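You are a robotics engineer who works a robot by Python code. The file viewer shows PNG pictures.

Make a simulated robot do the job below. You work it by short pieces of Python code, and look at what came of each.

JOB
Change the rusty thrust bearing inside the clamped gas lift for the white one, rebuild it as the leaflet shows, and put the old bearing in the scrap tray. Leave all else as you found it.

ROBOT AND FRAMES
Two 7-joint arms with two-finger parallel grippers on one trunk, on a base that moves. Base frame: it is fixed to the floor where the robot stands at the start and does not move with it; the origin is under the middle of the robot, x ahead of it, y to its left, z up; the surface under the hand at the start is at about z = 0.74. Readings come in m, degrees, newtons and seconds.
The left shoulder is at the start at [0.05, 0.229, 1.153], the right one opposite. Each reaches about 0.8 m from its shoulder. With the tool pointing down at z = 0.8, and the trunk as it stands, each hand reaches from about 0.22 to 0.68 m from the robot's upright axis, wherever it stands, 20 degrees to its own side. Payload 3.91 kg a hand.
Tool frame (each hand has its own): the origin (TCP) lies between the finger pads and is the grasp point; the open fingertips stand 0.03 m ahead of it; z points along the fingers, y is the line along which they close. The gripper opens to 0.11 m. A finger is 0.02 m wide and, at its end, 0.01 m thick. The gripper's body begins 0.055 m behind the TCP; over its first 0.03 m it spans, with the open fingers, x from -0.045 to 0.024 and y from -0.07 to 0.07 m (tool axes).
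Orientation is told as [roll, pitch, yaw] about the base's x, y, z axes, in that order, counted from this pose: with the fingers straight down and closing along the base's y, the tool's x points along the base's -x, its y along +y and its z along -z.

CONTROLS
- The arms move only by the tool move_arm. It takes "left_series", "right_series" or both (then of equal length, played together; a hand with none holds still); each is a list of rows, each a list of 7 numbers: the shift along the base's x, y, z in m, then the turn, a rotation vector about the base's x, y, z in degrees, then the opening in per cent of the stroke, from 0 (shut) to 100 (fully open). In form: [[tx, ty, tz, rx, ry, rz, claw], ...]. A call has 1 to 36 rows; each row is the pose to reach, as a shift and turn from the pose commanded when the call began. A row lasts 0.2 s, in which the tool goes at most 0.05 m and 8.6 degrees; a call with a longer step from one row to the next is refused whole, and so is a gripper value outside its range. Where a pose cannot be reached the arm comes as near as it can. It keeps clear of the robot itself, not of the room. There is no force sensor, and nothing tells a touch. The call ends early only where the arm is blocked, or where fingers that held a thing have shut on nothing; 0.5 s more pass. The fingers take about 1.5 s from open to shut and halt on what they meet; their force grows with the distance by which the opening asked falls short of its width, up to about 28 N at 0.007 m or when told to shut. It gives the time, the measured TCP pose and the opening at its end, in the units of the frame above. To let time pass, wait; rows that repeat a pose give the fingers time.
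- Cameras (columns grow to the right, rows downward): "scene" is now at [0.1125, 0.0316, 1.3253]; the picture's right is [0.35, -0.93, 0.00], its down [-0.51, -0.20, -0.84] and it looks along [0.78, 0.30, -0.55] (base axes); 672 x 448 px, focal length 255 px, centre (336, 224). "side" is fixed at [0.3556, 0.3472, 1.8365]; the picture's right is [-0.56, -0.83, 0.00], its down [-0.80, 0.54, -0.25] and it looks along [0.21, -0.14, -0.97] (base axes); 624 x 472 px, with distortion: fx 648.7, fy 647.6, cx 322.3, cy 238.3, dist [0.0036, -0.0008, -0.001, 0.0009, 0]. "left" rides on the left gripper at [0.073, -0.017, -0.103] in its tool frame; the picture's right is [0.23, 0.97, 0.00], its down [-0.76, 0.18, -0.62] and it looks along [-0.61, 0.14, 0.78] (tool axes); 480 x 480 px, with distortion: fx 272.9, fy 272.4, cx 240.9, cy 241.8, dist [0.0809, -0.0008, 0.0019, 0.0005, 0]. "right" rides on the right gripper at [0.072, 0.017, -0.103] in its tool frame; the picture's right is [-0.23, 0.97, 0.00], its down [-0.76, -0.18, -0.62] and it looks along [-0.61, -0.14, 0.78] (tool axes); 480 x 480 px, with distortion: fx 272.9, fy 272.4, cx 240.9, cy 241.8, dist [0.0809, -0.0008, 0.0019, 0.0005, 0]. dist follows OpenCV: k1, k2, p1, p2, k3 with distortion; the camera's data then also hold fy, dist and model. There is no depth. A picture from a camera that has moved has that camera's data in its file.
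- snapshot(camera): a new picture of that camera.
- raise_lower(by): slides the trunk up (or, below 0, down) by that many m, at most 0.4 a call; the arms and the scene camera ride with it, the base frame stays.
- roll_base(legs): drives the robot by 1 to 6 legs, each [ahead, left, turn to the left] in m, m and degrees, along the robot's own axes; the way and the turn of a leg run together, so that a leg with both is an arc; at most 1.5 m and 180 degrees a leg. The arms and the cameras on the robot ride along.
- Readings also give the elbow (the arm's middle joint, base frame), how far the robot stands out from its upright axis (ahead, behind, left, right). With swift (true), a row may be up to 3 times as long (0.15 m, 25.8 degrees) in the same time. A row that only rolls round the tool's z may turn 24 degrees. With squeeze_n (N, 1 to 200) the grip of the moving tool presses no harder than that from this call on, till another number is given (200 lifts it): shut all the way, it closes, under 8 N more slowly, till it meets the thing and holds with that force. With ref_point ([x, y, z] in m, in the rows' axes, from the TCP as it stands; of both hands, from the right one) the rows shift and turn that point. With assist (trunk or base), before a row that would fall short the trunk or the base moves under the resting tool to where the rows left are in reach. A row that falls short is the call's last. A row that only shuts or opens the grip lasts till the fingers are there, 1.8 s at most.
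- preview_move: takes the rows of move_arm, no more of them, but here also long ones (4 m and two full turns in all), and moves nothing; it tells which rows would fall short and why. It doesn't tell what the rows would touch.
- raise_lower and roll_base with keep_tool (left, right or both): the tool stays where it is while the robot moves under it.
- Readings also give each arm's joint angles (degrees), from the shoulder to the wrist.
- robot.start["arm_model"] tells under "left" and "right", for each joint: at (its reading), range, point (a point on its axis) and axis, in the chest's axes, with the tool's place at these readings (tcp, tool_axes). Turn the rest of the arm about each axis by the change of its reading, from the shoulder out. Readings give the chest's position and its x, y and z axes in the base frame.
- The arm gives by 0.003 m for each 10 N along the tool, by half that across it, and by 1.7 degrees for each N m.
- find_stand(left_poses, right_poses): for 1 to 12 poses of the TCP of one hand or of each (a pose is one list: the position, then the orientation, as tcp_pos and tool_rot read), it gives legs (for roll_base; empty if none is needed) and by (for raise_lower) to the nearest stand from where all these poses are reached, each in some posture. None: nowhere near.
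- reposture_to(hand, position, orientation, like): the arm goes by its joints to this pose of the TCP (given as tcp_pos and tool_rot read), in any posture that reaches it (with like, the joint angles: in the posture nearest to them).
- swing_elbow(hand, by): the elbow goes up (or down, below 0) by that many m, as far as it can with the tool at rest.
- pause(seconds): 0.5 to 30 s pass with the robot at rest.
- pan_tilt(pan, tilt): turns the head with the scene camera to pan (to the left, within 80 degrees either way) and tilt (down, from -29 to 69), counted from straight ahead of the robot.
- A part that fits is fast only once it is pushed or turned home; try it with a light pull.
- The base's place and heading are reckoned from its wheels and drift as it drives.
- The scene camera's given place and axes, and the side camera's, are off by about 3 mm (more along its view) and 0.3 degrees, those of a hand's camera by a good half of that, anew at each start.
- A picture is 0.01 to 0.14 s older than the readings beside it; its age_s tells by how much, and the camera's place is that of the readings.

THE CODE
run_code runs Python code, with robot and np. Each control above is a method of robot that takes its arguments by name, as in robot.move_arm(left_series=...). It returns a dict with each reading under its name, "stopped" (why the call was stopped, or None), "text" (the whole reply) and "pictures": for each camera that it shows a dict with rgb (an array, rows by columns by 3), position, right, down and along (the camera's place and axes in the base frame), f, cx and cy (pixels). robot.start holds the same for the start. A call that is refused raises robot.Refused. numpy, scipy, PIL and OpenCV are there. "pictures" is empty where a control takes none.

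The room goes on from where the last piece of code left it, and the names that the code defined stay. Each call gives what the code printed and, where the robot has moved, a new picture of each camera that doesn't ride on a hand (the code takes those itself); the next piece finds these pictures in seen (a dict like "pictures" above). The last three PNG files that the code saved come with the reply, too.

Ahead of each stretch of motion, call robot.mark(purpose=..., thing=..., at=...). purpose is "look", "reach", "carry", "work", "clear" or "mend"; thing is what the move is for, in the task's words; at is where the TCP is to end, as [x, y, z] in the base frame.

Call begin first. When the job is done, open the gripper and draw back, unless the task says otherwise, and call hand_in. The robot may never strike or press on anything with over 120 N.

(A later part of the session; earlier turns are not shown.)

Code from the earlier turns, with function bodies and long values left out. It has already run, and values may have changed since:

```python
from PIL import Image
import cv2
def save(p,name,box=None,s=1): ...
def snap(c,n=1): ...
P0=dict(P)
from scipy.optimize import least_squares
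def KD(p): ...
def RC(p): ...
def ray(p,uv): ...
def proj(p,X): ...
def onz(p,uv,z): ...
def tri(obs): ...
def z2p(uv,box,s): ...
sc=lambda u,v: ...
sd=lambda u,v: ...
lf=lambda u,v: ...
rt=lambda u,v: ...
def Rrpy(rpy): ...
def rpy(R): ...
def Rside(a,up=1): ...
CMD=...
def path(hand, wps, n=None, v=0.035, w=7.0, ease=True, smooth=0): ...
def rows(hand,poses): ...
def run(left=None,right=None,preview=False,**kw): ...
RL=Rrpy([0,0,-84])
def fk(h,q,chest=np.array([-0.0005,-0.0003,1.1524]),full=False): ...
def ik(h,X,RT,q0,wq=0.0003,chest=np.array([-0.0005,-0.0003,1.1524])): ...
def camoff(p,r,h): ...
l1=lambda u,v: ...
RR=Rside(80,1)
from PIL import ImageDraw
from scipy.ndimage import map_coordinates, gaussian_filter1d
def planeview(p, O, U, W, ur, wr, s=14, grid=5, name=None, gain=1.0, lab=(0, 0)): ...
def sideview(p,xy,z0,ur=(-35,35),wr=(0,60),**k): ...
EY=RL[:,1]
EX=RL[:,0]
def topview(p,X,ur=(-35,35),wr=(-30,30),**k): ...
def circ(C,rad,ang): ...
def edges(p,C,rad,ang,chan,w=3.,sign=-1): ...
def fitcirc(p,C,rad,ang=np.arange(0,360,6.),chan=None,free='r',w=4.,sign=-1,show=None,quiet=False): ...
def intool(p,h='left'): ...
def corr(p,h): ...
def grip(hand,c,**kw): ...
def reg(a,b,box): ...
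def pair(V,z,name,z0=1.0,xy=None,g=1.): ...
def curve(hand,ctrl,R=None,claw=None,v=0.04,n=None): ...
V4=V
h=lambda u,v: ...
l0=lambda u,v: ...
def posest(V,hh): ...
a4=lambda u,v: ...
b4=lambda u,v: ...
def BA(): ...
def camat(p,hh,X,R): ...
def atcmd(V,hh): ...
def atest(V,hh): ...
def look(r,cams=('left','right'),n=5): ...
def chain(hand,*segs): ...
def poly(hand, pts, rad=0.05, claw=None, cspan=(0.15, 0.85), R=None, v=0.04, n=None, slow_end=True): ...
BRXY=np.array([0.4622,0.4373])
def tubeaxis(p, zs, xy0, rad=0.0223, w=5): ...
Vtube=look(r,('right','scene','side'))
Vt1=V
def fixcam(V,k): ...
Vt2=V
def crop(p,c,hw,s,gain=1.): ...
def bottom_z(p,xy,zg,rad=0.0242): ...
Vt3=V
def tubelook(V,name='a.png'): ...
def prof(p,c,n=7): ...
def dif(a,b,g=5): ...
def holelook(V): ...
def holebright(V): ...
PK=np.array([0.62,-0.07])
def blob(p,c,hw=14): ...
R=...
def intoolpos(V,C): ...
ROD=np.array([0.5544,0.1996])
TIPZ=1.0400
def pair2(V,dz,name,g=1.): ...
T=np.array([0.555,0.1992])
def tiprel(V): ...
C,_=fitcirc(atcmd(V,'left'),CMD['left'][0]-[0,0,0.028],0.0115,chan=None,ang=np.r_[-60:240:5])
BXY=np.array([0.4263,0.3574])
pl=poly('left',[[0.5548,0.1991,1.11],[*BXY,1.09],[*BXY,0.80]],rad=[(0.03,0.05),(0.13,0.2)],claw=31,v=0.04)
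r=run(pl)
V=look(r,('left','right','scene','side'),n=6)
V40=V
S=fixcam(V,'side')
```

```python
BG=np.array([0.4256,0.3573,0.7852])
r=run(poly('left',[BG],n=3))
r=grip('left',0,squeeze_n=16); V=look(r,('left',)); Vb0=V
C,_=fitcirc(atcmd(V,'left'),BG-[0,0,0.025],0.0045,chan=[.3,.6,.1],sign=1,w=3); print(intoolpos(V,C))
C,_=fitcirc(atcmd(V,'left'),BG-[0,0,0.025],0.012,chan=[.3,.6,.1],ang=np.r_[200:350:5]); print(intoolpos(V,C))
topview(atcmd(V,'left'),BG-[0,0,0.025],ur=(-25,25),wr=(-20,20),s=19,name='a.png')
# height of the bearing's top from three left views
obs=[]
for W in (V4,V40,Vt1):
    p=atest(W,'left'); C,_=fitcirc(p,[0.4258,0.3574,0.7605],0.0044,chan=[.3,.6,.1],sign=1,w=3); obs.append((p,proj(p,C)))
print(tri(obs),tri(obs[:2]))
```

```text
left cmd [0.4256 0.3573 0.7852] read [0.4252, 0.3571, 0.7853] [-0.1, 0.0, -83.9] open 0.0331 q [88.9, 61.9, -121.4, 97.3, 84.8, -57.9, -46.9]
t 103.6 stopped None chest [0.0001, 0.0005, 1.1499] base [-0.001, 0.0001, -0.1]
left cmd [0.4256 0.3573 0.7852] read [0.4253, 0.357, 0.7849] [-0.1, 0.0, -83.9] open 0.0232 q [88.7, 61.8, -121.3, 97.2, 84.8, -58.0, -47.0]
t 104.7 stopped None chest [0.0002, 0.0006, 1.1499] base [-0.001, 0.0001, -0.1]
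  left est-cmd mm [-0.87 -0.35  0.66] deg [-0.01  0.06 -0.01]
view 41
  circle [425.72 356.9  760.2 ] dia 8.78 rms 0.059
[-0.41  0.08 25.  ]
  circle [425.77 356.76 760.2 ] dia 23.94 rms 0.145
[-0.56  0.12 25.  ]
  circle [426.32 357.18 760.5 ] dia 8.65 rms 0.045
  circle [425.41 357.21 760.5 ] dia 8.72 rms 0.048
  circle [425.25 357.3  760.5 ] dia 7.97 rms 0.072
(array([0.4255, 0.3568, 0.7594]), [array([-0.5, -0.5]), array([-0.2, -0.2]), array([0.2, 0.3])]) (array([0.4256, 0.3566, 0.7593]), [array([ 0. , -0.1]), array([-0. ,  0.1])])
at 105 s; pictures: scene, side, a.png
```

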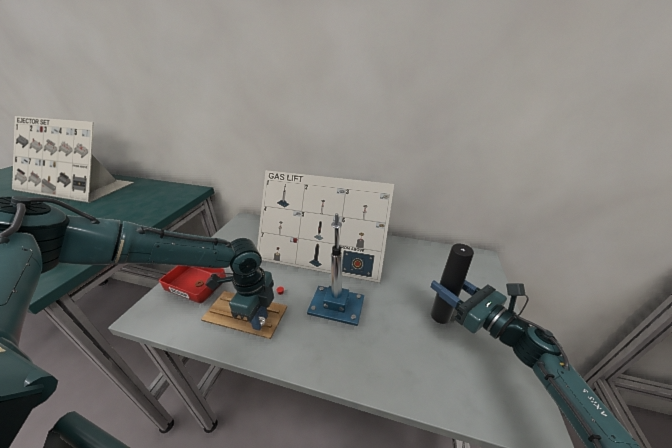

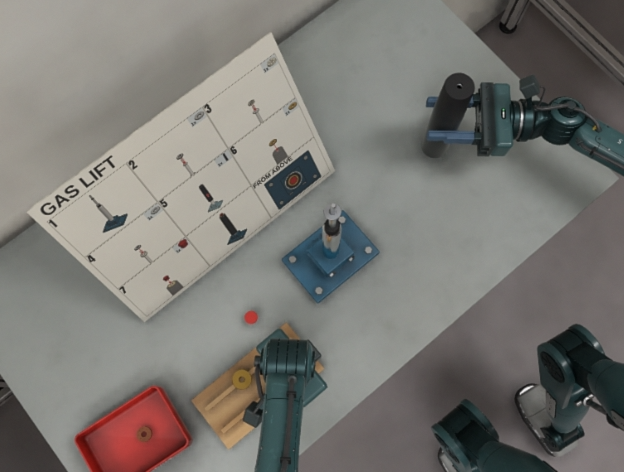

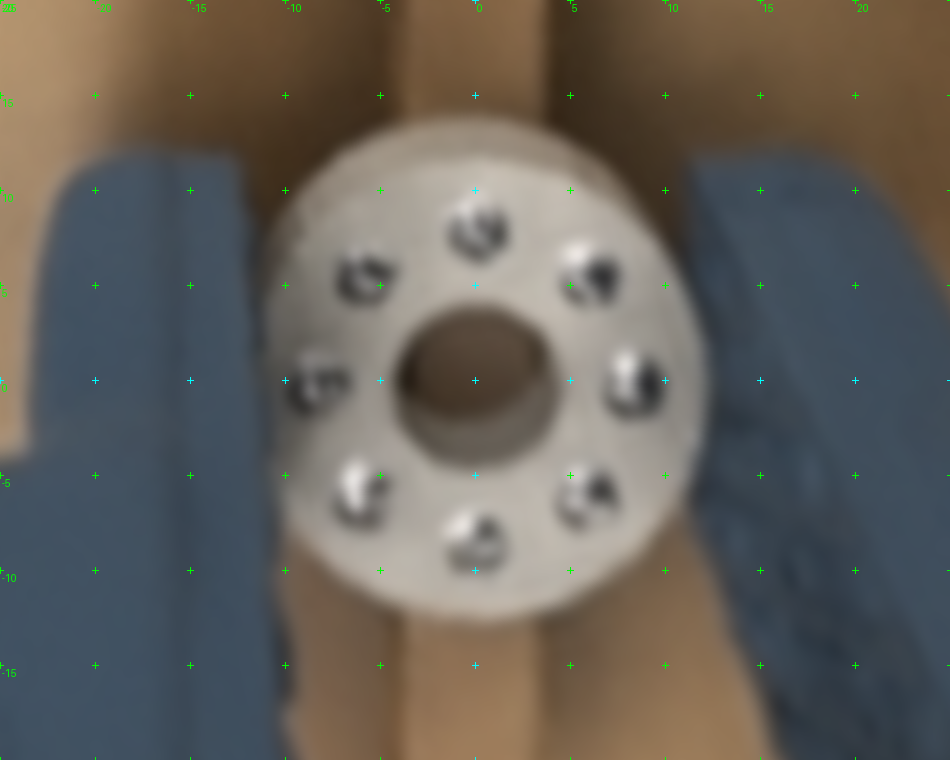

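```python
T=np.array([0.5542,0.2008])
pl=poly('left',[[*BG[:2],1.09],[*T,1.108],[*T,1.0745]],rad=[(0.2,0.12),(0.05,0.02)],v=0.038)
robot.mark(purpose="carry",thing="white thrust bearing, onto the rod (leaflet step 3)",at=[*T,1.044])
r=run(pl); V=look(r,('left','scene'),n=8)
C,_=fitcirc(atcmd(V,'left'),CMD['left'][0]-[0,0,0.0258],0.0045,chan=[.3,.6,.1],sign=1,w=3); print(intoolpos(V,C))
def overlay(V,dz,name,circles,wr=(-15,35),s=19):
    p=V['cmd']['left'][0]; O=p-[0,0,dz]; cam=atcmd(V,'left'); im=topview(cam,O,ur=(-25,25),wr=wr,s=s); d=ImageDraw.Draw(im)
    for (x,y,z),rad,col in circles:
        for X in circ(p+RL@np.array([x,y,z])*1e-3,rad*1e-3,np.arange(0,360,8.)):
            o=cam['position']; Y=o+(X-o)*(O[2]-o[2])/(X[2]-o[2])-O; u,w=Y@EY*1000,Y@EX*1000; xx,yy=(u+25)*s,(wr[1]-w)*s; d.ellipse([xx-1,yy-1,xx+1,yy+1],fill=col)
    im.save(name)
X,_=posest(V,'left'); zt=(X[2]-TIPZ)*1000; print(zt)
overlay(V,0.0258,'a.png',[((-0.85,0.2,zt),2.7,'red'),((-0.85,0.2,zt+1.3),4,'red'),((-0.85,0.2,zt+27.6),4,'yellow'),((-0.85,0.2,zt+27.6),11.8,'yellow')])
```

```text
left cmd [0.5542 0.2008 1.0745] read [0.5541, 0.2001, 1.0744] [-0.1, 0.0, -83.9] open 0.0232 q [110.6, 31.2, -104.0, 71.9, 107.6, -92.6, -45.1]
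t 108.2 stopped None chest [0.0004, -0.0002, 1.152] base [-0.001, 0.0001, -0.1]
  left est-cmd mm [-0.43 -1.43 -0.24] deg [-0.05 -0.01 -0.  ]
view 42
  circle [ 554.46  200.09 1048.7 ] dia 9.03 rms 0.318
[-0.73  0.19 25.8 ]
34.26182857027982
at 108 s; pictures: scene, side, a.png
```

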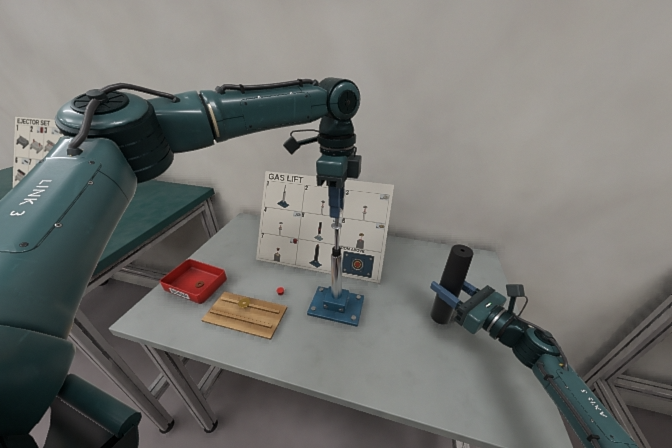

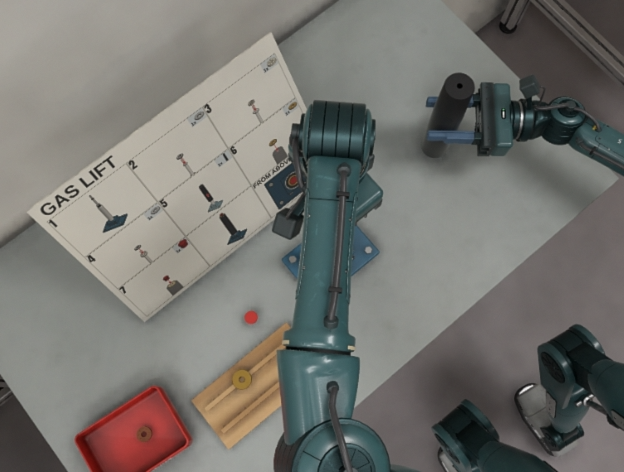

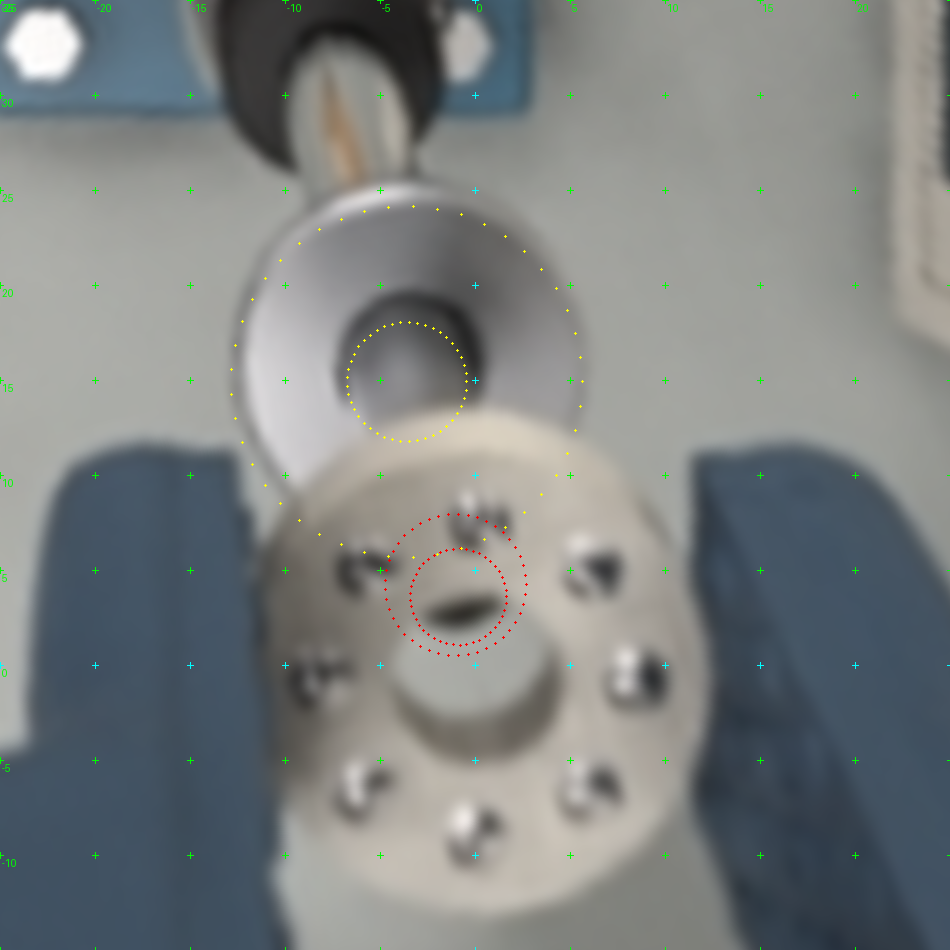

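```python
T=np.array([0.5542,0.2015])
r=run(path('left',[([*T,1.0715],)],n=2,ease=False)); V=look(r,('left','scene'),n=8)
X,_=posest(V,'left'); zt=(X[2]-TIPZ)*1000; print(zt)
overlay(V,0.0258,'a.png',[((-0.85,0.2,zt),2.7,'red'),((-0.85,0.2,zt+1.3),4,'red'),((-0.85,0.2,zt+27.6),5,'yellow'),((-0.85,0.2,zt+27.6),11.8,'yellow')])
```

```text
left cmd [0.5542 0.2015 1.0715] read [0.5537, 0.2016, 1.0715] [-0.2, 0.0, -83.9] open 0.0232 q [110.3, 31.4, -104.1, 72.0, 107.4, -92.4, -45.2]
t 109.1 stopped None chest [0.0003, -0.0002, 1.152] base [-0.001, 0.0001, -0.1]
  left est-cmd mm [-0.24 -0.71  0.18] deg [-0.01  0.11 -0.01]
view 43
31.677014137904802
at 109 s; pictures: scene, side, a.png
```

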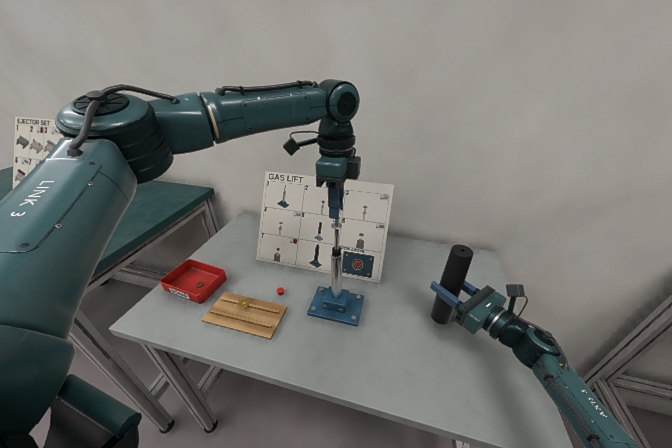

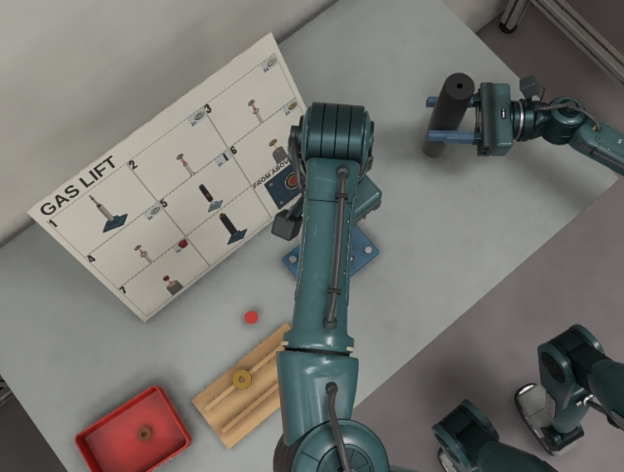

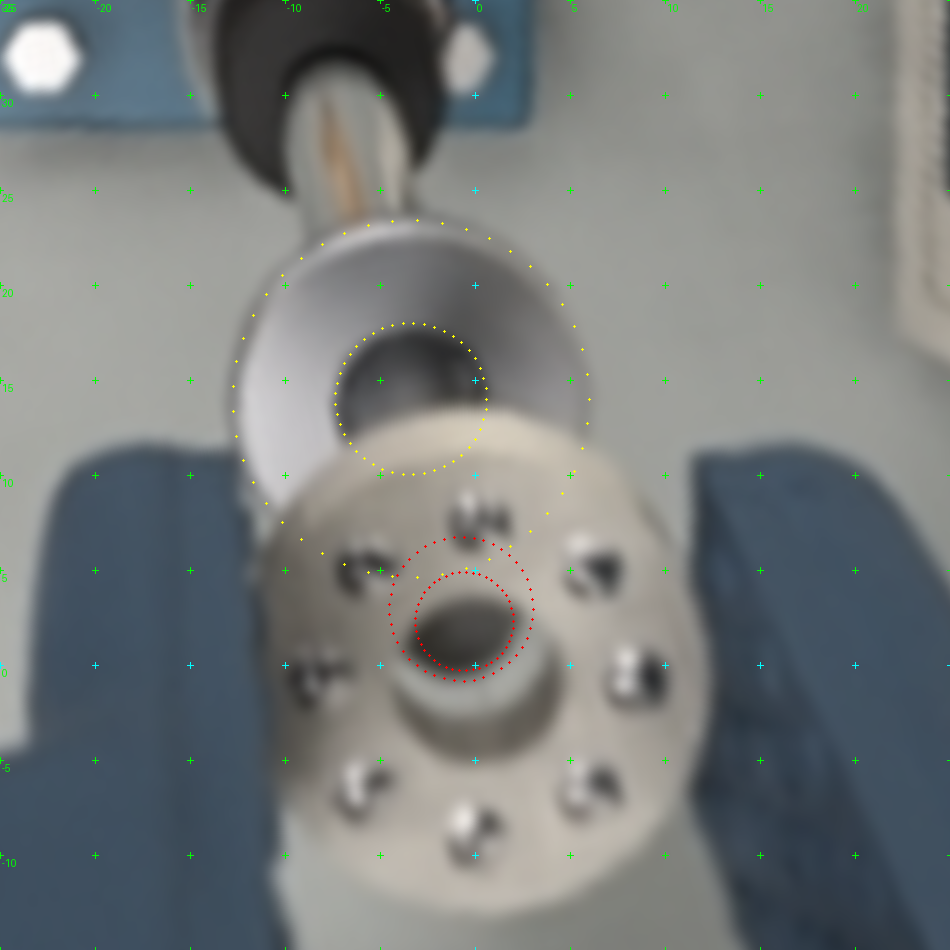

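```python
T=np.array([0.554,0.2011])
r=run(path('left',[([*T,1.062],)],n=4,ease=False)); V=look(r,('left','scene'),n=6)
X,_=posest(V,'left'); zt=(X[2]-TIPZ)*1000; print(zt); tiprel(V)
overlay(V,0.0258,'a.png',[((-0.85,0.2,zt),2.7,'red'),((-0.85,0.2,25.8),12,'yellow')],wr=(-20,25))
```

```text
left cmd [0.554  0.2011 1.062 ] read [0.5544, 0.1998, 1.0613] [-0.1, -0.2, -83.9] open 0.0232 q [109.3, 31.7, -104.1, 72.7, 106.8, -91.3, -44.8]
t 110.1 stopped None chest [0.0003, -0.0005, 1.152] base [-0.001, 0.0001, -0.1]
  left est-cmd mm [-0.01 -1.53 -0.55] deg [-0.2   0.05  0.02]
view 44
21.453847379516723
  circle [ 553.77  201.11 1040.55] dia 5.22 rms 0.137
tip in tool [ 0.04 -0.23 21.45]
at 110 s; pictures: scene, side, a.png
```

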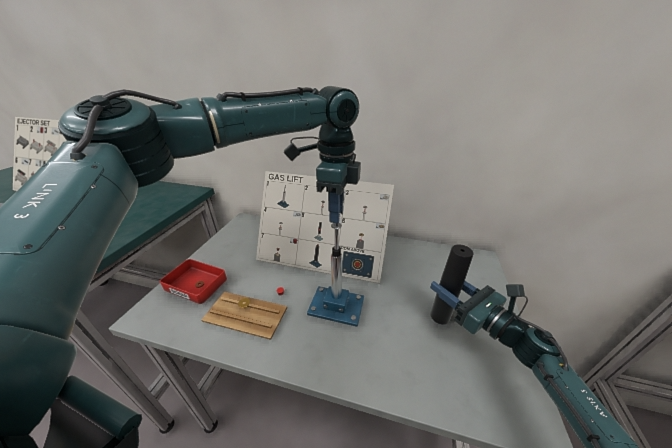

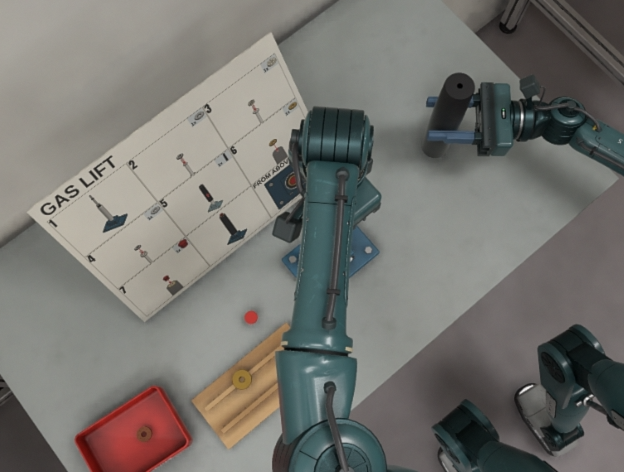

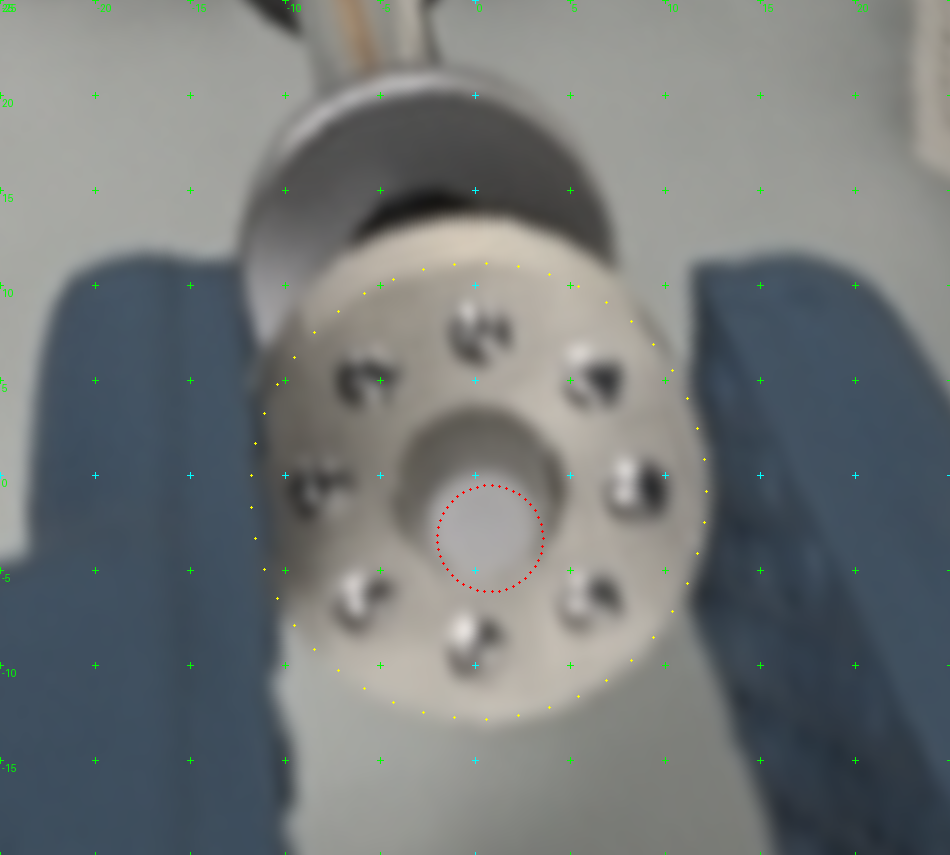

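```python
T=np.array([0.5539,0.2013])
r=run(poly('left',[[*T,1.0448]],n=5))
robot.mark(purpose="clear",thing="white thrust bearing",at=[*T,1.10])
r=grip('left',33); V=look(r,('left','right','scene','side'),n=6); tiprel(V); Vb1=V
C,_=fitcirc(atcmd(V,'left'),CMD['left'][0]-[0,0,0.0258],0.0045,chan=[.3,.6,.1],sign=1,w=3,ang=np.r_[0:180:5]); print(intoolpos(V,C))
X,_=posest(V,'left'); zt=(X[2]-TIPZ)*1000
overlay(V,0.0258,'a.png',[((-0.85,0.2,zt),2.7,'red'),((-0.85,0.2,25.8),12,'yellow')],wr=(-22,23))
def scn(V):
    # head camera: calibrated pose, re-anchored on the fixed clamp plate and leaflet
    q=fixcam(V,'scene'); dz=V['r']['chest position'][2]-1.1524
    sh,cc=reg(P0['scene'],V['scene'],(352,185,392,225)); print('scene shift',sh,cc,'dz',round(dz,4)); return q
scn(V); print(holebright(V)); Image.fromarray(holelook(V)).save('b.png')
def tubeinhand(V):
    p,R,_=V['cmd']['right']; return tubeaxis(atcmd(V,'right'),p[2]+np.arange(-0.016,0.075,0.006),p[:2],rad=0.024,w=2.5)[:,1:].round(1).T
for W in (Vtube,Vt2,Vt3,V): print(tubeinhand(W))
X,R=posest(V,'right'); S=fixcam(V,'side')
C,_=fitcirc(S,X+[0,0,0.1135],0.022,chan=[.3,.6,.1],sign=1,w=3,ang=np.r_[-140:20:5]); print('top in tool',R.T@(C-X)*1000)
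for W in (Vtube,Vt1,Vt2):
    X,R=posest(W,'right'); C,_=fitcirc(fixcam(W,'side'),X+[0,0,0.1135],0.022,chan=[.3,.6,.1],sign=1,w=3,ang=np.r_[-110:30:5]); print('top in tool',R.T@(C-X)*1000)
```

```text
left cmd [0.5539 0.2013 1.0448] read [0.5557, 0.1999, 1.0448] [0.0, -0.2, -83.9] open 0.0232 q [107.7, 32.3, -104.3, 74.1, 105.6, -89.6, -44.1]
t 111.5 stopped None chest [0.0005, -0.0005, 1.152] base [-0.001, 0.0001, -0.1]
left cmd [0.5539 0.2013 1.0448] read [0.5541, 0.2012, 1.0453] [-0.1, -0.2, -83.8] open 0.0361 q [107.6, 32.4, -104.3, 74.1, 105.6, -89.6, -44.2]
t 112.2 stopped None chest [0.0003, -0.0003, 1.152] base [-0.001, 0.0001, -0.1]
  left est-cmd mm [-0.34 -0.25 -0.61] deg [-0.18  0.01  0.09]
  right est-cmd mm [0.71 0.83 0.29] deg [-0.03 -0.24 -0.19]
view 45
  circle [ 554.22  199.76 1040.61] dia 5.36 rms 0.129
tip in tool [-1.56  0.16  4.19]
  circle [ 554.09  199.61 1019.  ] dia 9.6 rms 0.06
[-1.7   0.01 25.8 ]
Traceback (most recent call last):
  File "code54", line 13, in <module>
    scn(V); print(holebright(V)); Image.fromarray(holelook(V)).save('b.png')
    ~~~^^^
  File "code54", line 12, in scn
    sh,cc=reg(P0['scene'],V['scene'],(352,185,392,225)); print('scene shift',sh,cc,'dz',round(dz,4)); return q
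          ~~~^^^^^^^^^^^^^^^^^^^^^^^^^^^^^^^^^^^^^^^^^^
  File "code14", line 7, in reg
    W=np.eye(2,3,dtype=np.float32); cc,W=cv2.findTransformECC(g(a),g(b),W,cv2.MOTION_TRANSLATION); return W[:,2],round(cc,3)
                                         ~~~~~~~~~~~~~~~~~~~~^^^^^^^^^^^^^^^^^^^^^^^^^^^^^^^^^^^^
cv2.error: OpenCV(4.12.0) /io/opencv/modules/video/src/ecc.cpp:574: error: (-7:Iterations do not converge) NaN encountered. in function 'findTransformECC'
at 112 s; pictures: scene, side, a.png
```

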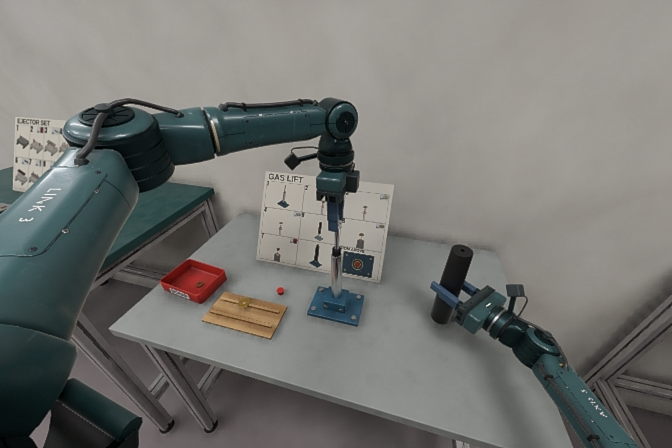

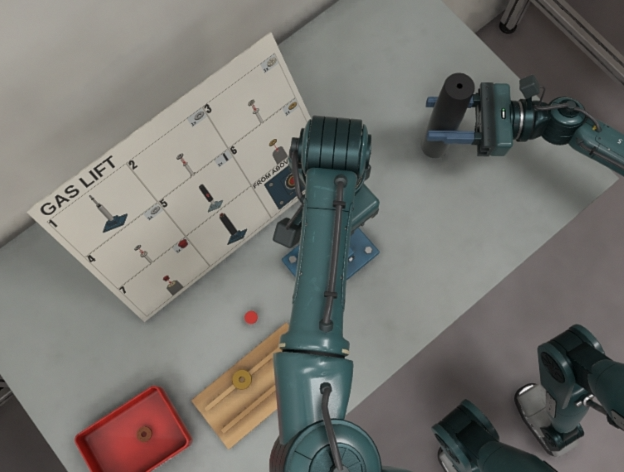

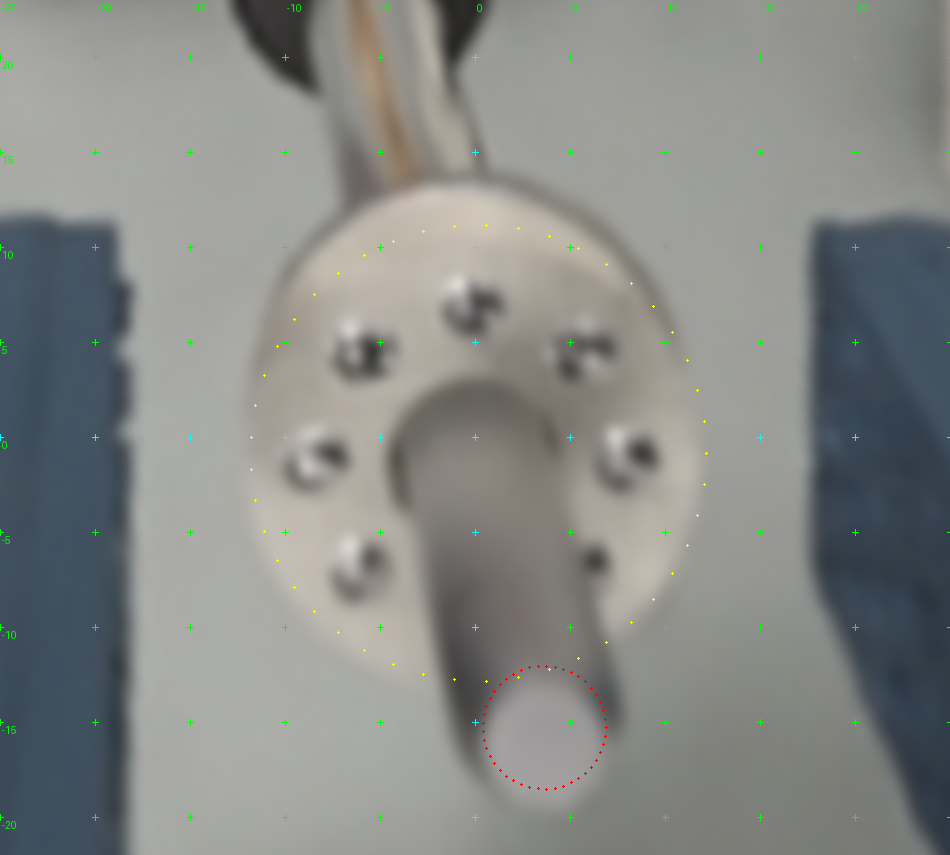

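```python
from scipy.ndimage import gaussian_filter
def reg(a,b,box):
    ga=gaussian_filter(cv2.cvtColor(a['rgb'],cv2.COLOR_RGB2GRAY).astype(float),1); gb=gaussian_filter(cv2.cvtColor(b['rgb'],cv2.COLOR_RGB2GRAY).astype(float),1)
    yy,xx=np.mgrid[box[1]:box[3],box[0]:box[2]]; A=ga[yy,xx].ravel(); M=np.c_[A,np.ones(A.size),xx.ravel(),yy.ravel()]
    def f(v):
        B=map_coordinates(gb,[yy+v[1],xx+v[0]],order=3).ravel(); return B-M@np.linalg.lstsq(M,B,rcond=None)[0]
    s=least_squares(f,[0.01,0.01],diff_step=None); return s.x.round(2),round(float(np.sqrt(np.mean(s.fun**2))),2)
print(reg(P0['scene'],V['scene'],(262,168,305,215)))
print(holebright(V)); Image.fromarray(holelook(V)).save('b.png')
def tubeinhand(V):
    p,R,_=V['cmd']['right']; return tubeaxis(atcmd(V,'right'),p[2]+np.arange(-0.016,0.075,0.006),p[:2],rad=0.024,w=2.5)[:,1:].round(1).T
for W in (Vtube,Vt2,Vt3,V): print(tubeinhand(W))
for W in (V,Vtube,Vt1,Vt2):
    X,R=posest(W,'right'); C,_=fitcirc(fixcam(W,'side'),X+[0,0,0.1135],0.022,chan=[.3,.6,.1],sign=1,w=3,ang=np.r_[-120:20:5],free=None); print('top in tool',R.T@(C-X)*1000)
```

```text
(array([-0.04,  0.19]), 5.23)
45
[[-0.8  0.5  0.2  0.6 -0.4 -0.8 -0.1  0.3 -0.  -0.2 -0.2  0.1  0.1 -0.1  0.2  0.1]
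 [47.9 49.4 48.6 49.1 50.6 50.2 48.7 48.9 49.  48.1 47.9 47.  46.9 47.2 46.8 47. ]]
[[-0.8  0.5  0.2  0.6 -0.4 -0.7 -0.1  0.   0.  -0.9  0.3  0.3  0.4 -1.1  0.3  0.4]
 [47.9 49.3 48.6 49.1 50.6 50.4 48.8 48.2 48.  50.2 47.9 47.5 47.3 49.8 46.8 46.6]]
[[-0.6  0.5  0.2  0.6 -0.4  0.2 -0.3 -0.  -0.1  0.  -0.9 -1.   0.1 -0.2 -0.7  0.4]
 [48.2 49.4 48.6 49.1 50.6 48.8 49.1 49.1 48.8 48.6 49.2 49.1 46.7 47.2 48.  47.9]]
[[-0.7  0.5  0.2  1.3 -0.4  0.1 -0.3  0.  -0.1 -1.1  0.   0.   0.   0.1  0.   0.1]
 [48.1 49.4 48.6 48.  50.5 48.5 49.1 49.2 48.6 49.9 48.3 48.1 47.8 47.4 47.2 46.9]]
  circle [619.13 -68.51 970.29] dia 44.0 rms 0.136
top in tool [113.5059  -1.2521  -0.1358]
  circle [ 553.84  199.9  1024.82] dia 44.0 rms 0.252
top in tool [113.5025  -0.684   -0.6684]
  circle [ 553.25  199.89 1174.08] dia 44.0 rms 0.558
top in tool [113.5046  -1.0746  -1.3012]
  circle [ 554.1   198.29 1287.14] dia 44.0 rms 0.565
top in tool [113.5018  -1.191   -0.5703]
at 112 s; pictures: b.png
```

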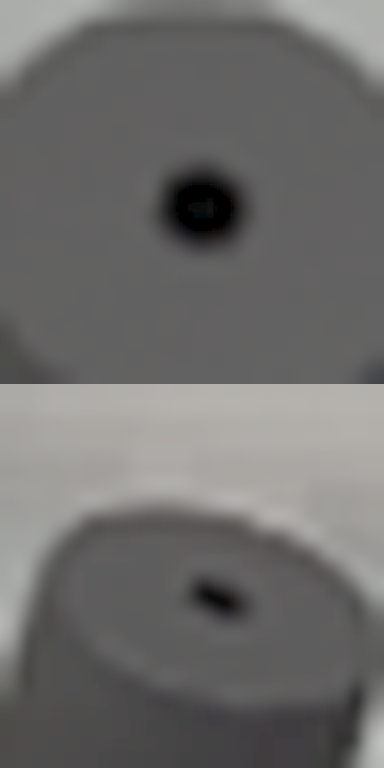

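```python
SP2=np.array([0.46,0.05]); RH=Rside(63,1); HOLD=np.array([0.635,-0.035,0.975])
d=(SP2-PK)/np.linalg.norm(SP2-PK)
pr=chain('right',lambda:poly('right',[[*(PK+0.002*d),0.8556],[*SP2,0.8556]],rad=0.001,R=RH,v=0.018),lambda:path('right',[([*(SP2-0.002*d),0.862],),([*(SP2-0.003*d),0.895],)],n=6,ease=False))
pl=poly('left',[[*T,1.11],[0.50,0.2,1.12]],rad=0.02,n=len(pr),claw=31,cspan=(0.6,1))
pv=run(pl,pr,preview=True)
if 'every row' in pv['text']:
    robot.mark(purpose="mend",thing="upper steel washer: slide it into reach under the tube, then uncover it",at=[*SP2,0.895])
    r=run(pl,pr); V=look(r,('left','right','scene','side'),n=4)
    save(V['left'],'a.png',s=2); save(V['side'],'b.png',box=(330,80,570,320),s=4)
```

```text
every row is in reach
left cmd [0.5  0.2  1.12] read [0.5016, 0.2002, 1.1201] [0.0, -0.2, -83.9] open 0.0331 q [117.3, 37.5, -102.0, 84.8, 110.8, -96.7, -37.7]
right cmd [0.4624 0.0482 0.895 ] read [0.4626, 0.048, 0.8964] [-33.0, 89.8, -149.9] open 0.0479 q [27.7, 27.5, -57.6, 98.3, -58.7, 9.4, -83.5]
t 117.1 stopped None chest [0.0002, -0.0002, 1.1518] base [-0.001, 0.0001, -0.1]
  left est-cmd mm [ 0.66 -0.07  0.3 ] deg [-0.18 -0.14  0.02]
  right est-cmd mm [0.6  0.03 1.28] deg [-0.04  0.06  0.15]
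view 46
at 117 s; pictures: scene, side, a.png, b.png
```

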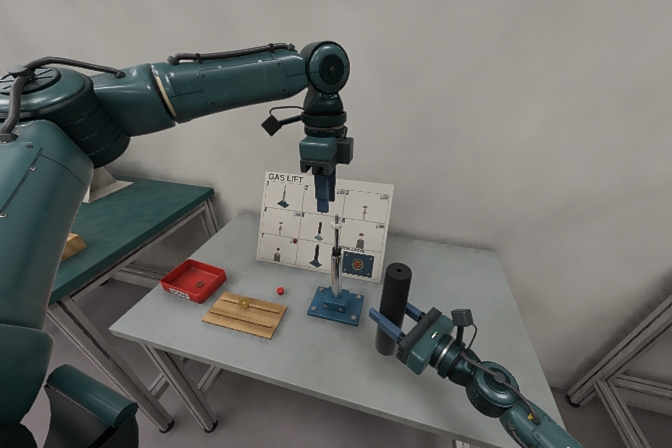

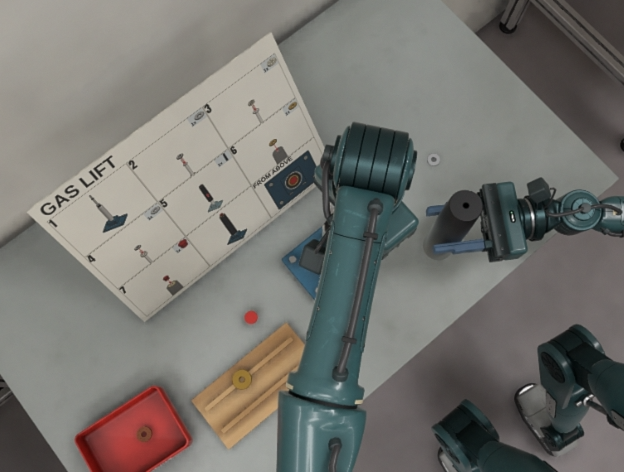

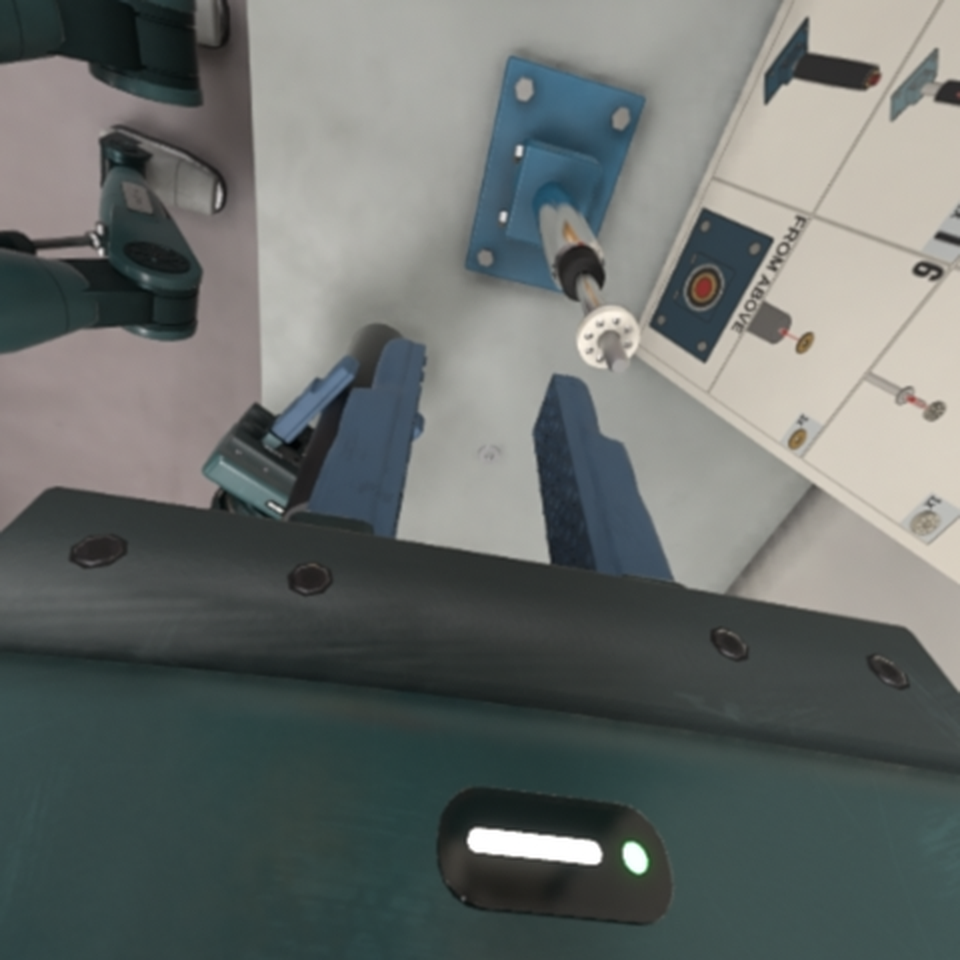

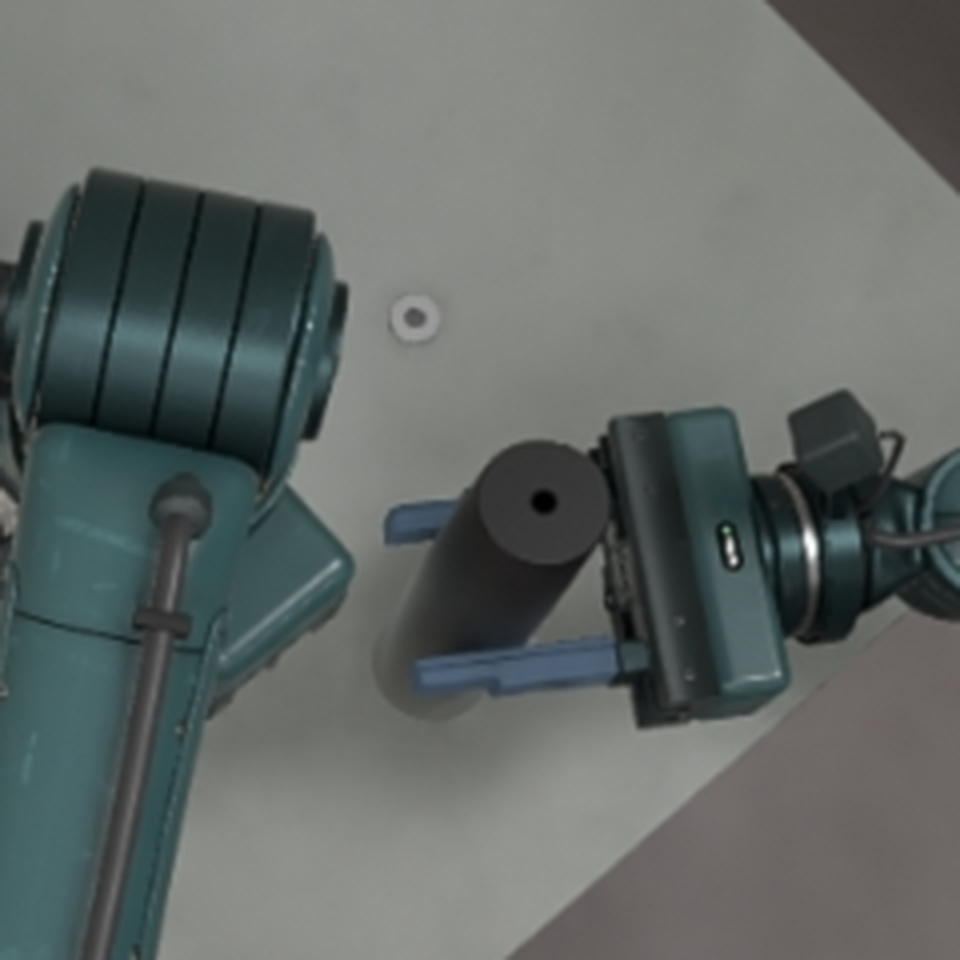

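```python
S=fixcam(V,'side'); W2=onz(S,z2p((414,318),(330,80),4),0.7425); print(W2, onz(atest(V,'left'),h(488,453),0.7425))
poses=[[*W2[:2],0.77,0,0,-84],[*ROD,1.11,0,0,-84],[*BRXY,0.785,0,0,-84]]
fs=robot.find_stand(left_poses=[[float(x) for x in p] for p in poses]); print(fs['text'])
run(poly('left',[[*W2[:2],0.95],[*W2[:2],0.77]]),preview=True)
for dx,dy in ((0.05,-0.03),(0.07,-0.03),(0.06,-0.06),(0.08,0)):
    ch=np.array([dx,dy,1.1524]); print(dx,dy)
    for nm,X,sd_ in (('w2',[*W2[:2],0.77],[80,-5,-110,50,85,-65,0]),('rod',[*ROD,1.11],r['left_joint angles']),('brass',[*BRXY,0.785],[83,62,-114,80,92,-60,-66])):
        q,e=ik('left',np.array(X),RL,sd_,chest=ch); print('  ',nm,q.round(),round(e,4),fk('left',q,ch,True)[2][3])
    for z in (0.912,1.18):
        q,e=ik('right',np.r_[ROD,z],RR,[55,0,-60,55,-42,30,-85],chest=ch); print('   tube',q.round(),round(e,4))
print('knee',tri([(S,np.array([562,352.])),(atest(V,'left'),h(160,255))]),'toe',onz(S,(520,392),0.03))
```

```text
[ 0.5989 -0.0533  0.7425] [ 0.5968 -0.0523  0.7425]
legs: [[0.075, -0.075, 0.0], [0.0, 0.0, -15.0]]
by: 0.0
left hand would fall short: row 10, 11, 12, 13, 14, 15 (row 10: joint 2 at its end (1 is at the shoulder); short by 0.027 m and 0.0 degrees; no clear posture reaches the last pose from here; it does with the base 0.071 m ahead and -0.071 to the left; it does with the tool turned by [-19.0, -23.0, 0.0] degrees about the base axes; with assist the robot looks for a place from which the rows are in reach)
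0.05 -0.03
   w2 [  74.   -8. -106.   37.   91.  -69.  -37.] 0.0 [0.3917 0.1376 1.0651]
   rod [ 117.   41. -103.   85.  109.  -97.  -41.] 0.0 [0.323  0.3872 1.2589]
   brass [  84.   72. -115.   87.   89.  -59.  -68.] 0.0 [0.2105 0.4885 1.1313]
   tube [ 46.  -5. -62.  57. -46.  28. -97.] 0.0
   tube [ 90.   5. -85.  77. -32.   9. -58.] 0.0
0.07 -0.03
   w2 [  76.   -4. -108.   47.   90.  -68.  -30.] 0.0 [0.4171 0.1589 1.0711]
   rod [ 118.   44. -103.   90.  110.  -97.  -38.] 0.0 [0.3328 0.3987 1.2589]
   brass [  84.   76. -116.   92.   87.  -58.  -67.] 0.0 [0.2131 0.4947 1.1333]
   tube [ 44.  -2. -65.  63. -48.  24. -95.] 0.0
   tube [ 93.   6. -88.  82. -27.   4. -61.] 0.0
0.06 -0.06
   w2 [  76.    0. -108.   50.   91.  -68.  -33.] 0.0 [0.4099 0.1512 1.0733]
   rod [ 117.   46. -103.   87.  109.  -98.  -44.] 0.0 [0.3164 0.3776 1.2544]
   brass [  83.   75. -115.   85.   91.  -58.  -74.] 0.0 [0.2072 0.4633 1.1322]
   tube [ 46. -10. -63.  53. -47.  27. -98.] 0.0
   tube [ 91.   0. -87.  74. -30.   7. -59.] 0.0
0.08 0
   w2 [  75.   -8. -108.   44.   90.  -69.  -29.] 0.0 [0.422  0.1644 1.0683]
   rod [ 118.   41. -102.   93.  111.  -96.  -34.] 0.0 [0.3503 0.4175 1.2639]
   brass [  84.   76. -116.   98.   83.  -59.  -59.] 0.0 [0.2221 0.525  1.1334]
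   tube [ 43.   4. -66.  71. -48.  23. -92.] 0.0
   tube [ 71.   6. -61.  90. -96.  26. -13.] 0.0001
knee (array([ 0.1546, -0.112 ,  0.4417]), [array([-5. ,  7.7]), array([2.5, 7.9])]) toe [ 0.0838 -0.1108  0.03  ]
at 117 s; pictures: scene, side
```

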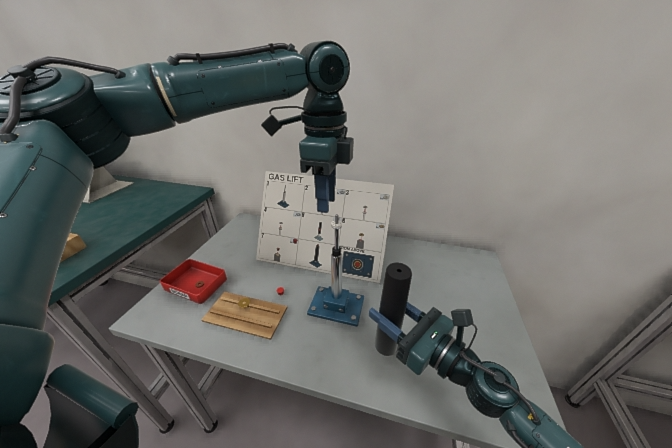

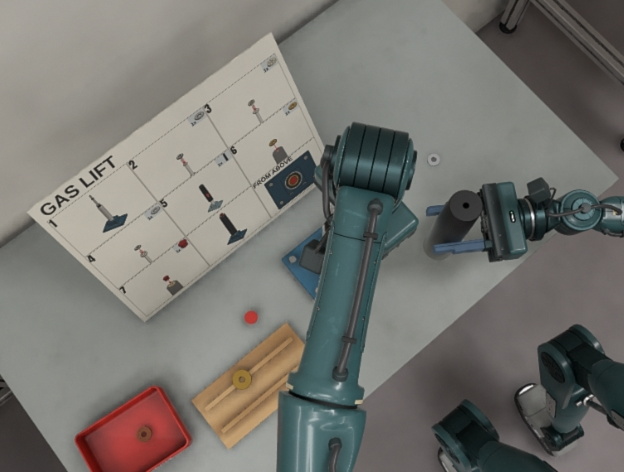

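```python
robot.mark(purpose="mend",thing="upper steel washer: step within reach of it",at=[0.598,-0.053,0.7705])
rprev=r
r=robot.roll_base(legs=[[0.06,-0.055,0.0]]); print(r['text'])
```

```text
time_s: 118.6
left_tcp_pos: [0.5595, 0.144, 1.119]
left_tool_rot: [-0.1, 0.0, -84.0]
left_opening: 0.0331
left_joint angles: [117.2, 37.5, -102.0, 84.8, 110.9, -96.9, -37.7]
left_elbow: [0.3413, 0.3461, 1.2663]
right_tcp_pos: [0.5239, -0.006, 0.8962]
right_tool_rot: [-62.7, 89.9, -179.6]
right_opening: 0.0479
right_joint angles: [27.7, 27.5, -57.7, 98.4, -58.7, 9.2, -83.4]
right_elbow: [0.247, -0.4128, 0.9061]
trunk travel left (down, up): [-0.373, 0.13]
robot x, y, heading: [0.0641, -0.0567, -0.1]
stands out: [0.558, 0.295, 0.47, 0.428]
chest position: [0.0604, -0.0534, 1.153]
chest axes: [[1.0, -0.0021, -0.0005], [0.0021, 1.0, 0.0002], [0.0005, -0.0002, 1.0]]
head pan, tilt: [20.8, 33.4]
at 119 s; pictures: scene, side
```

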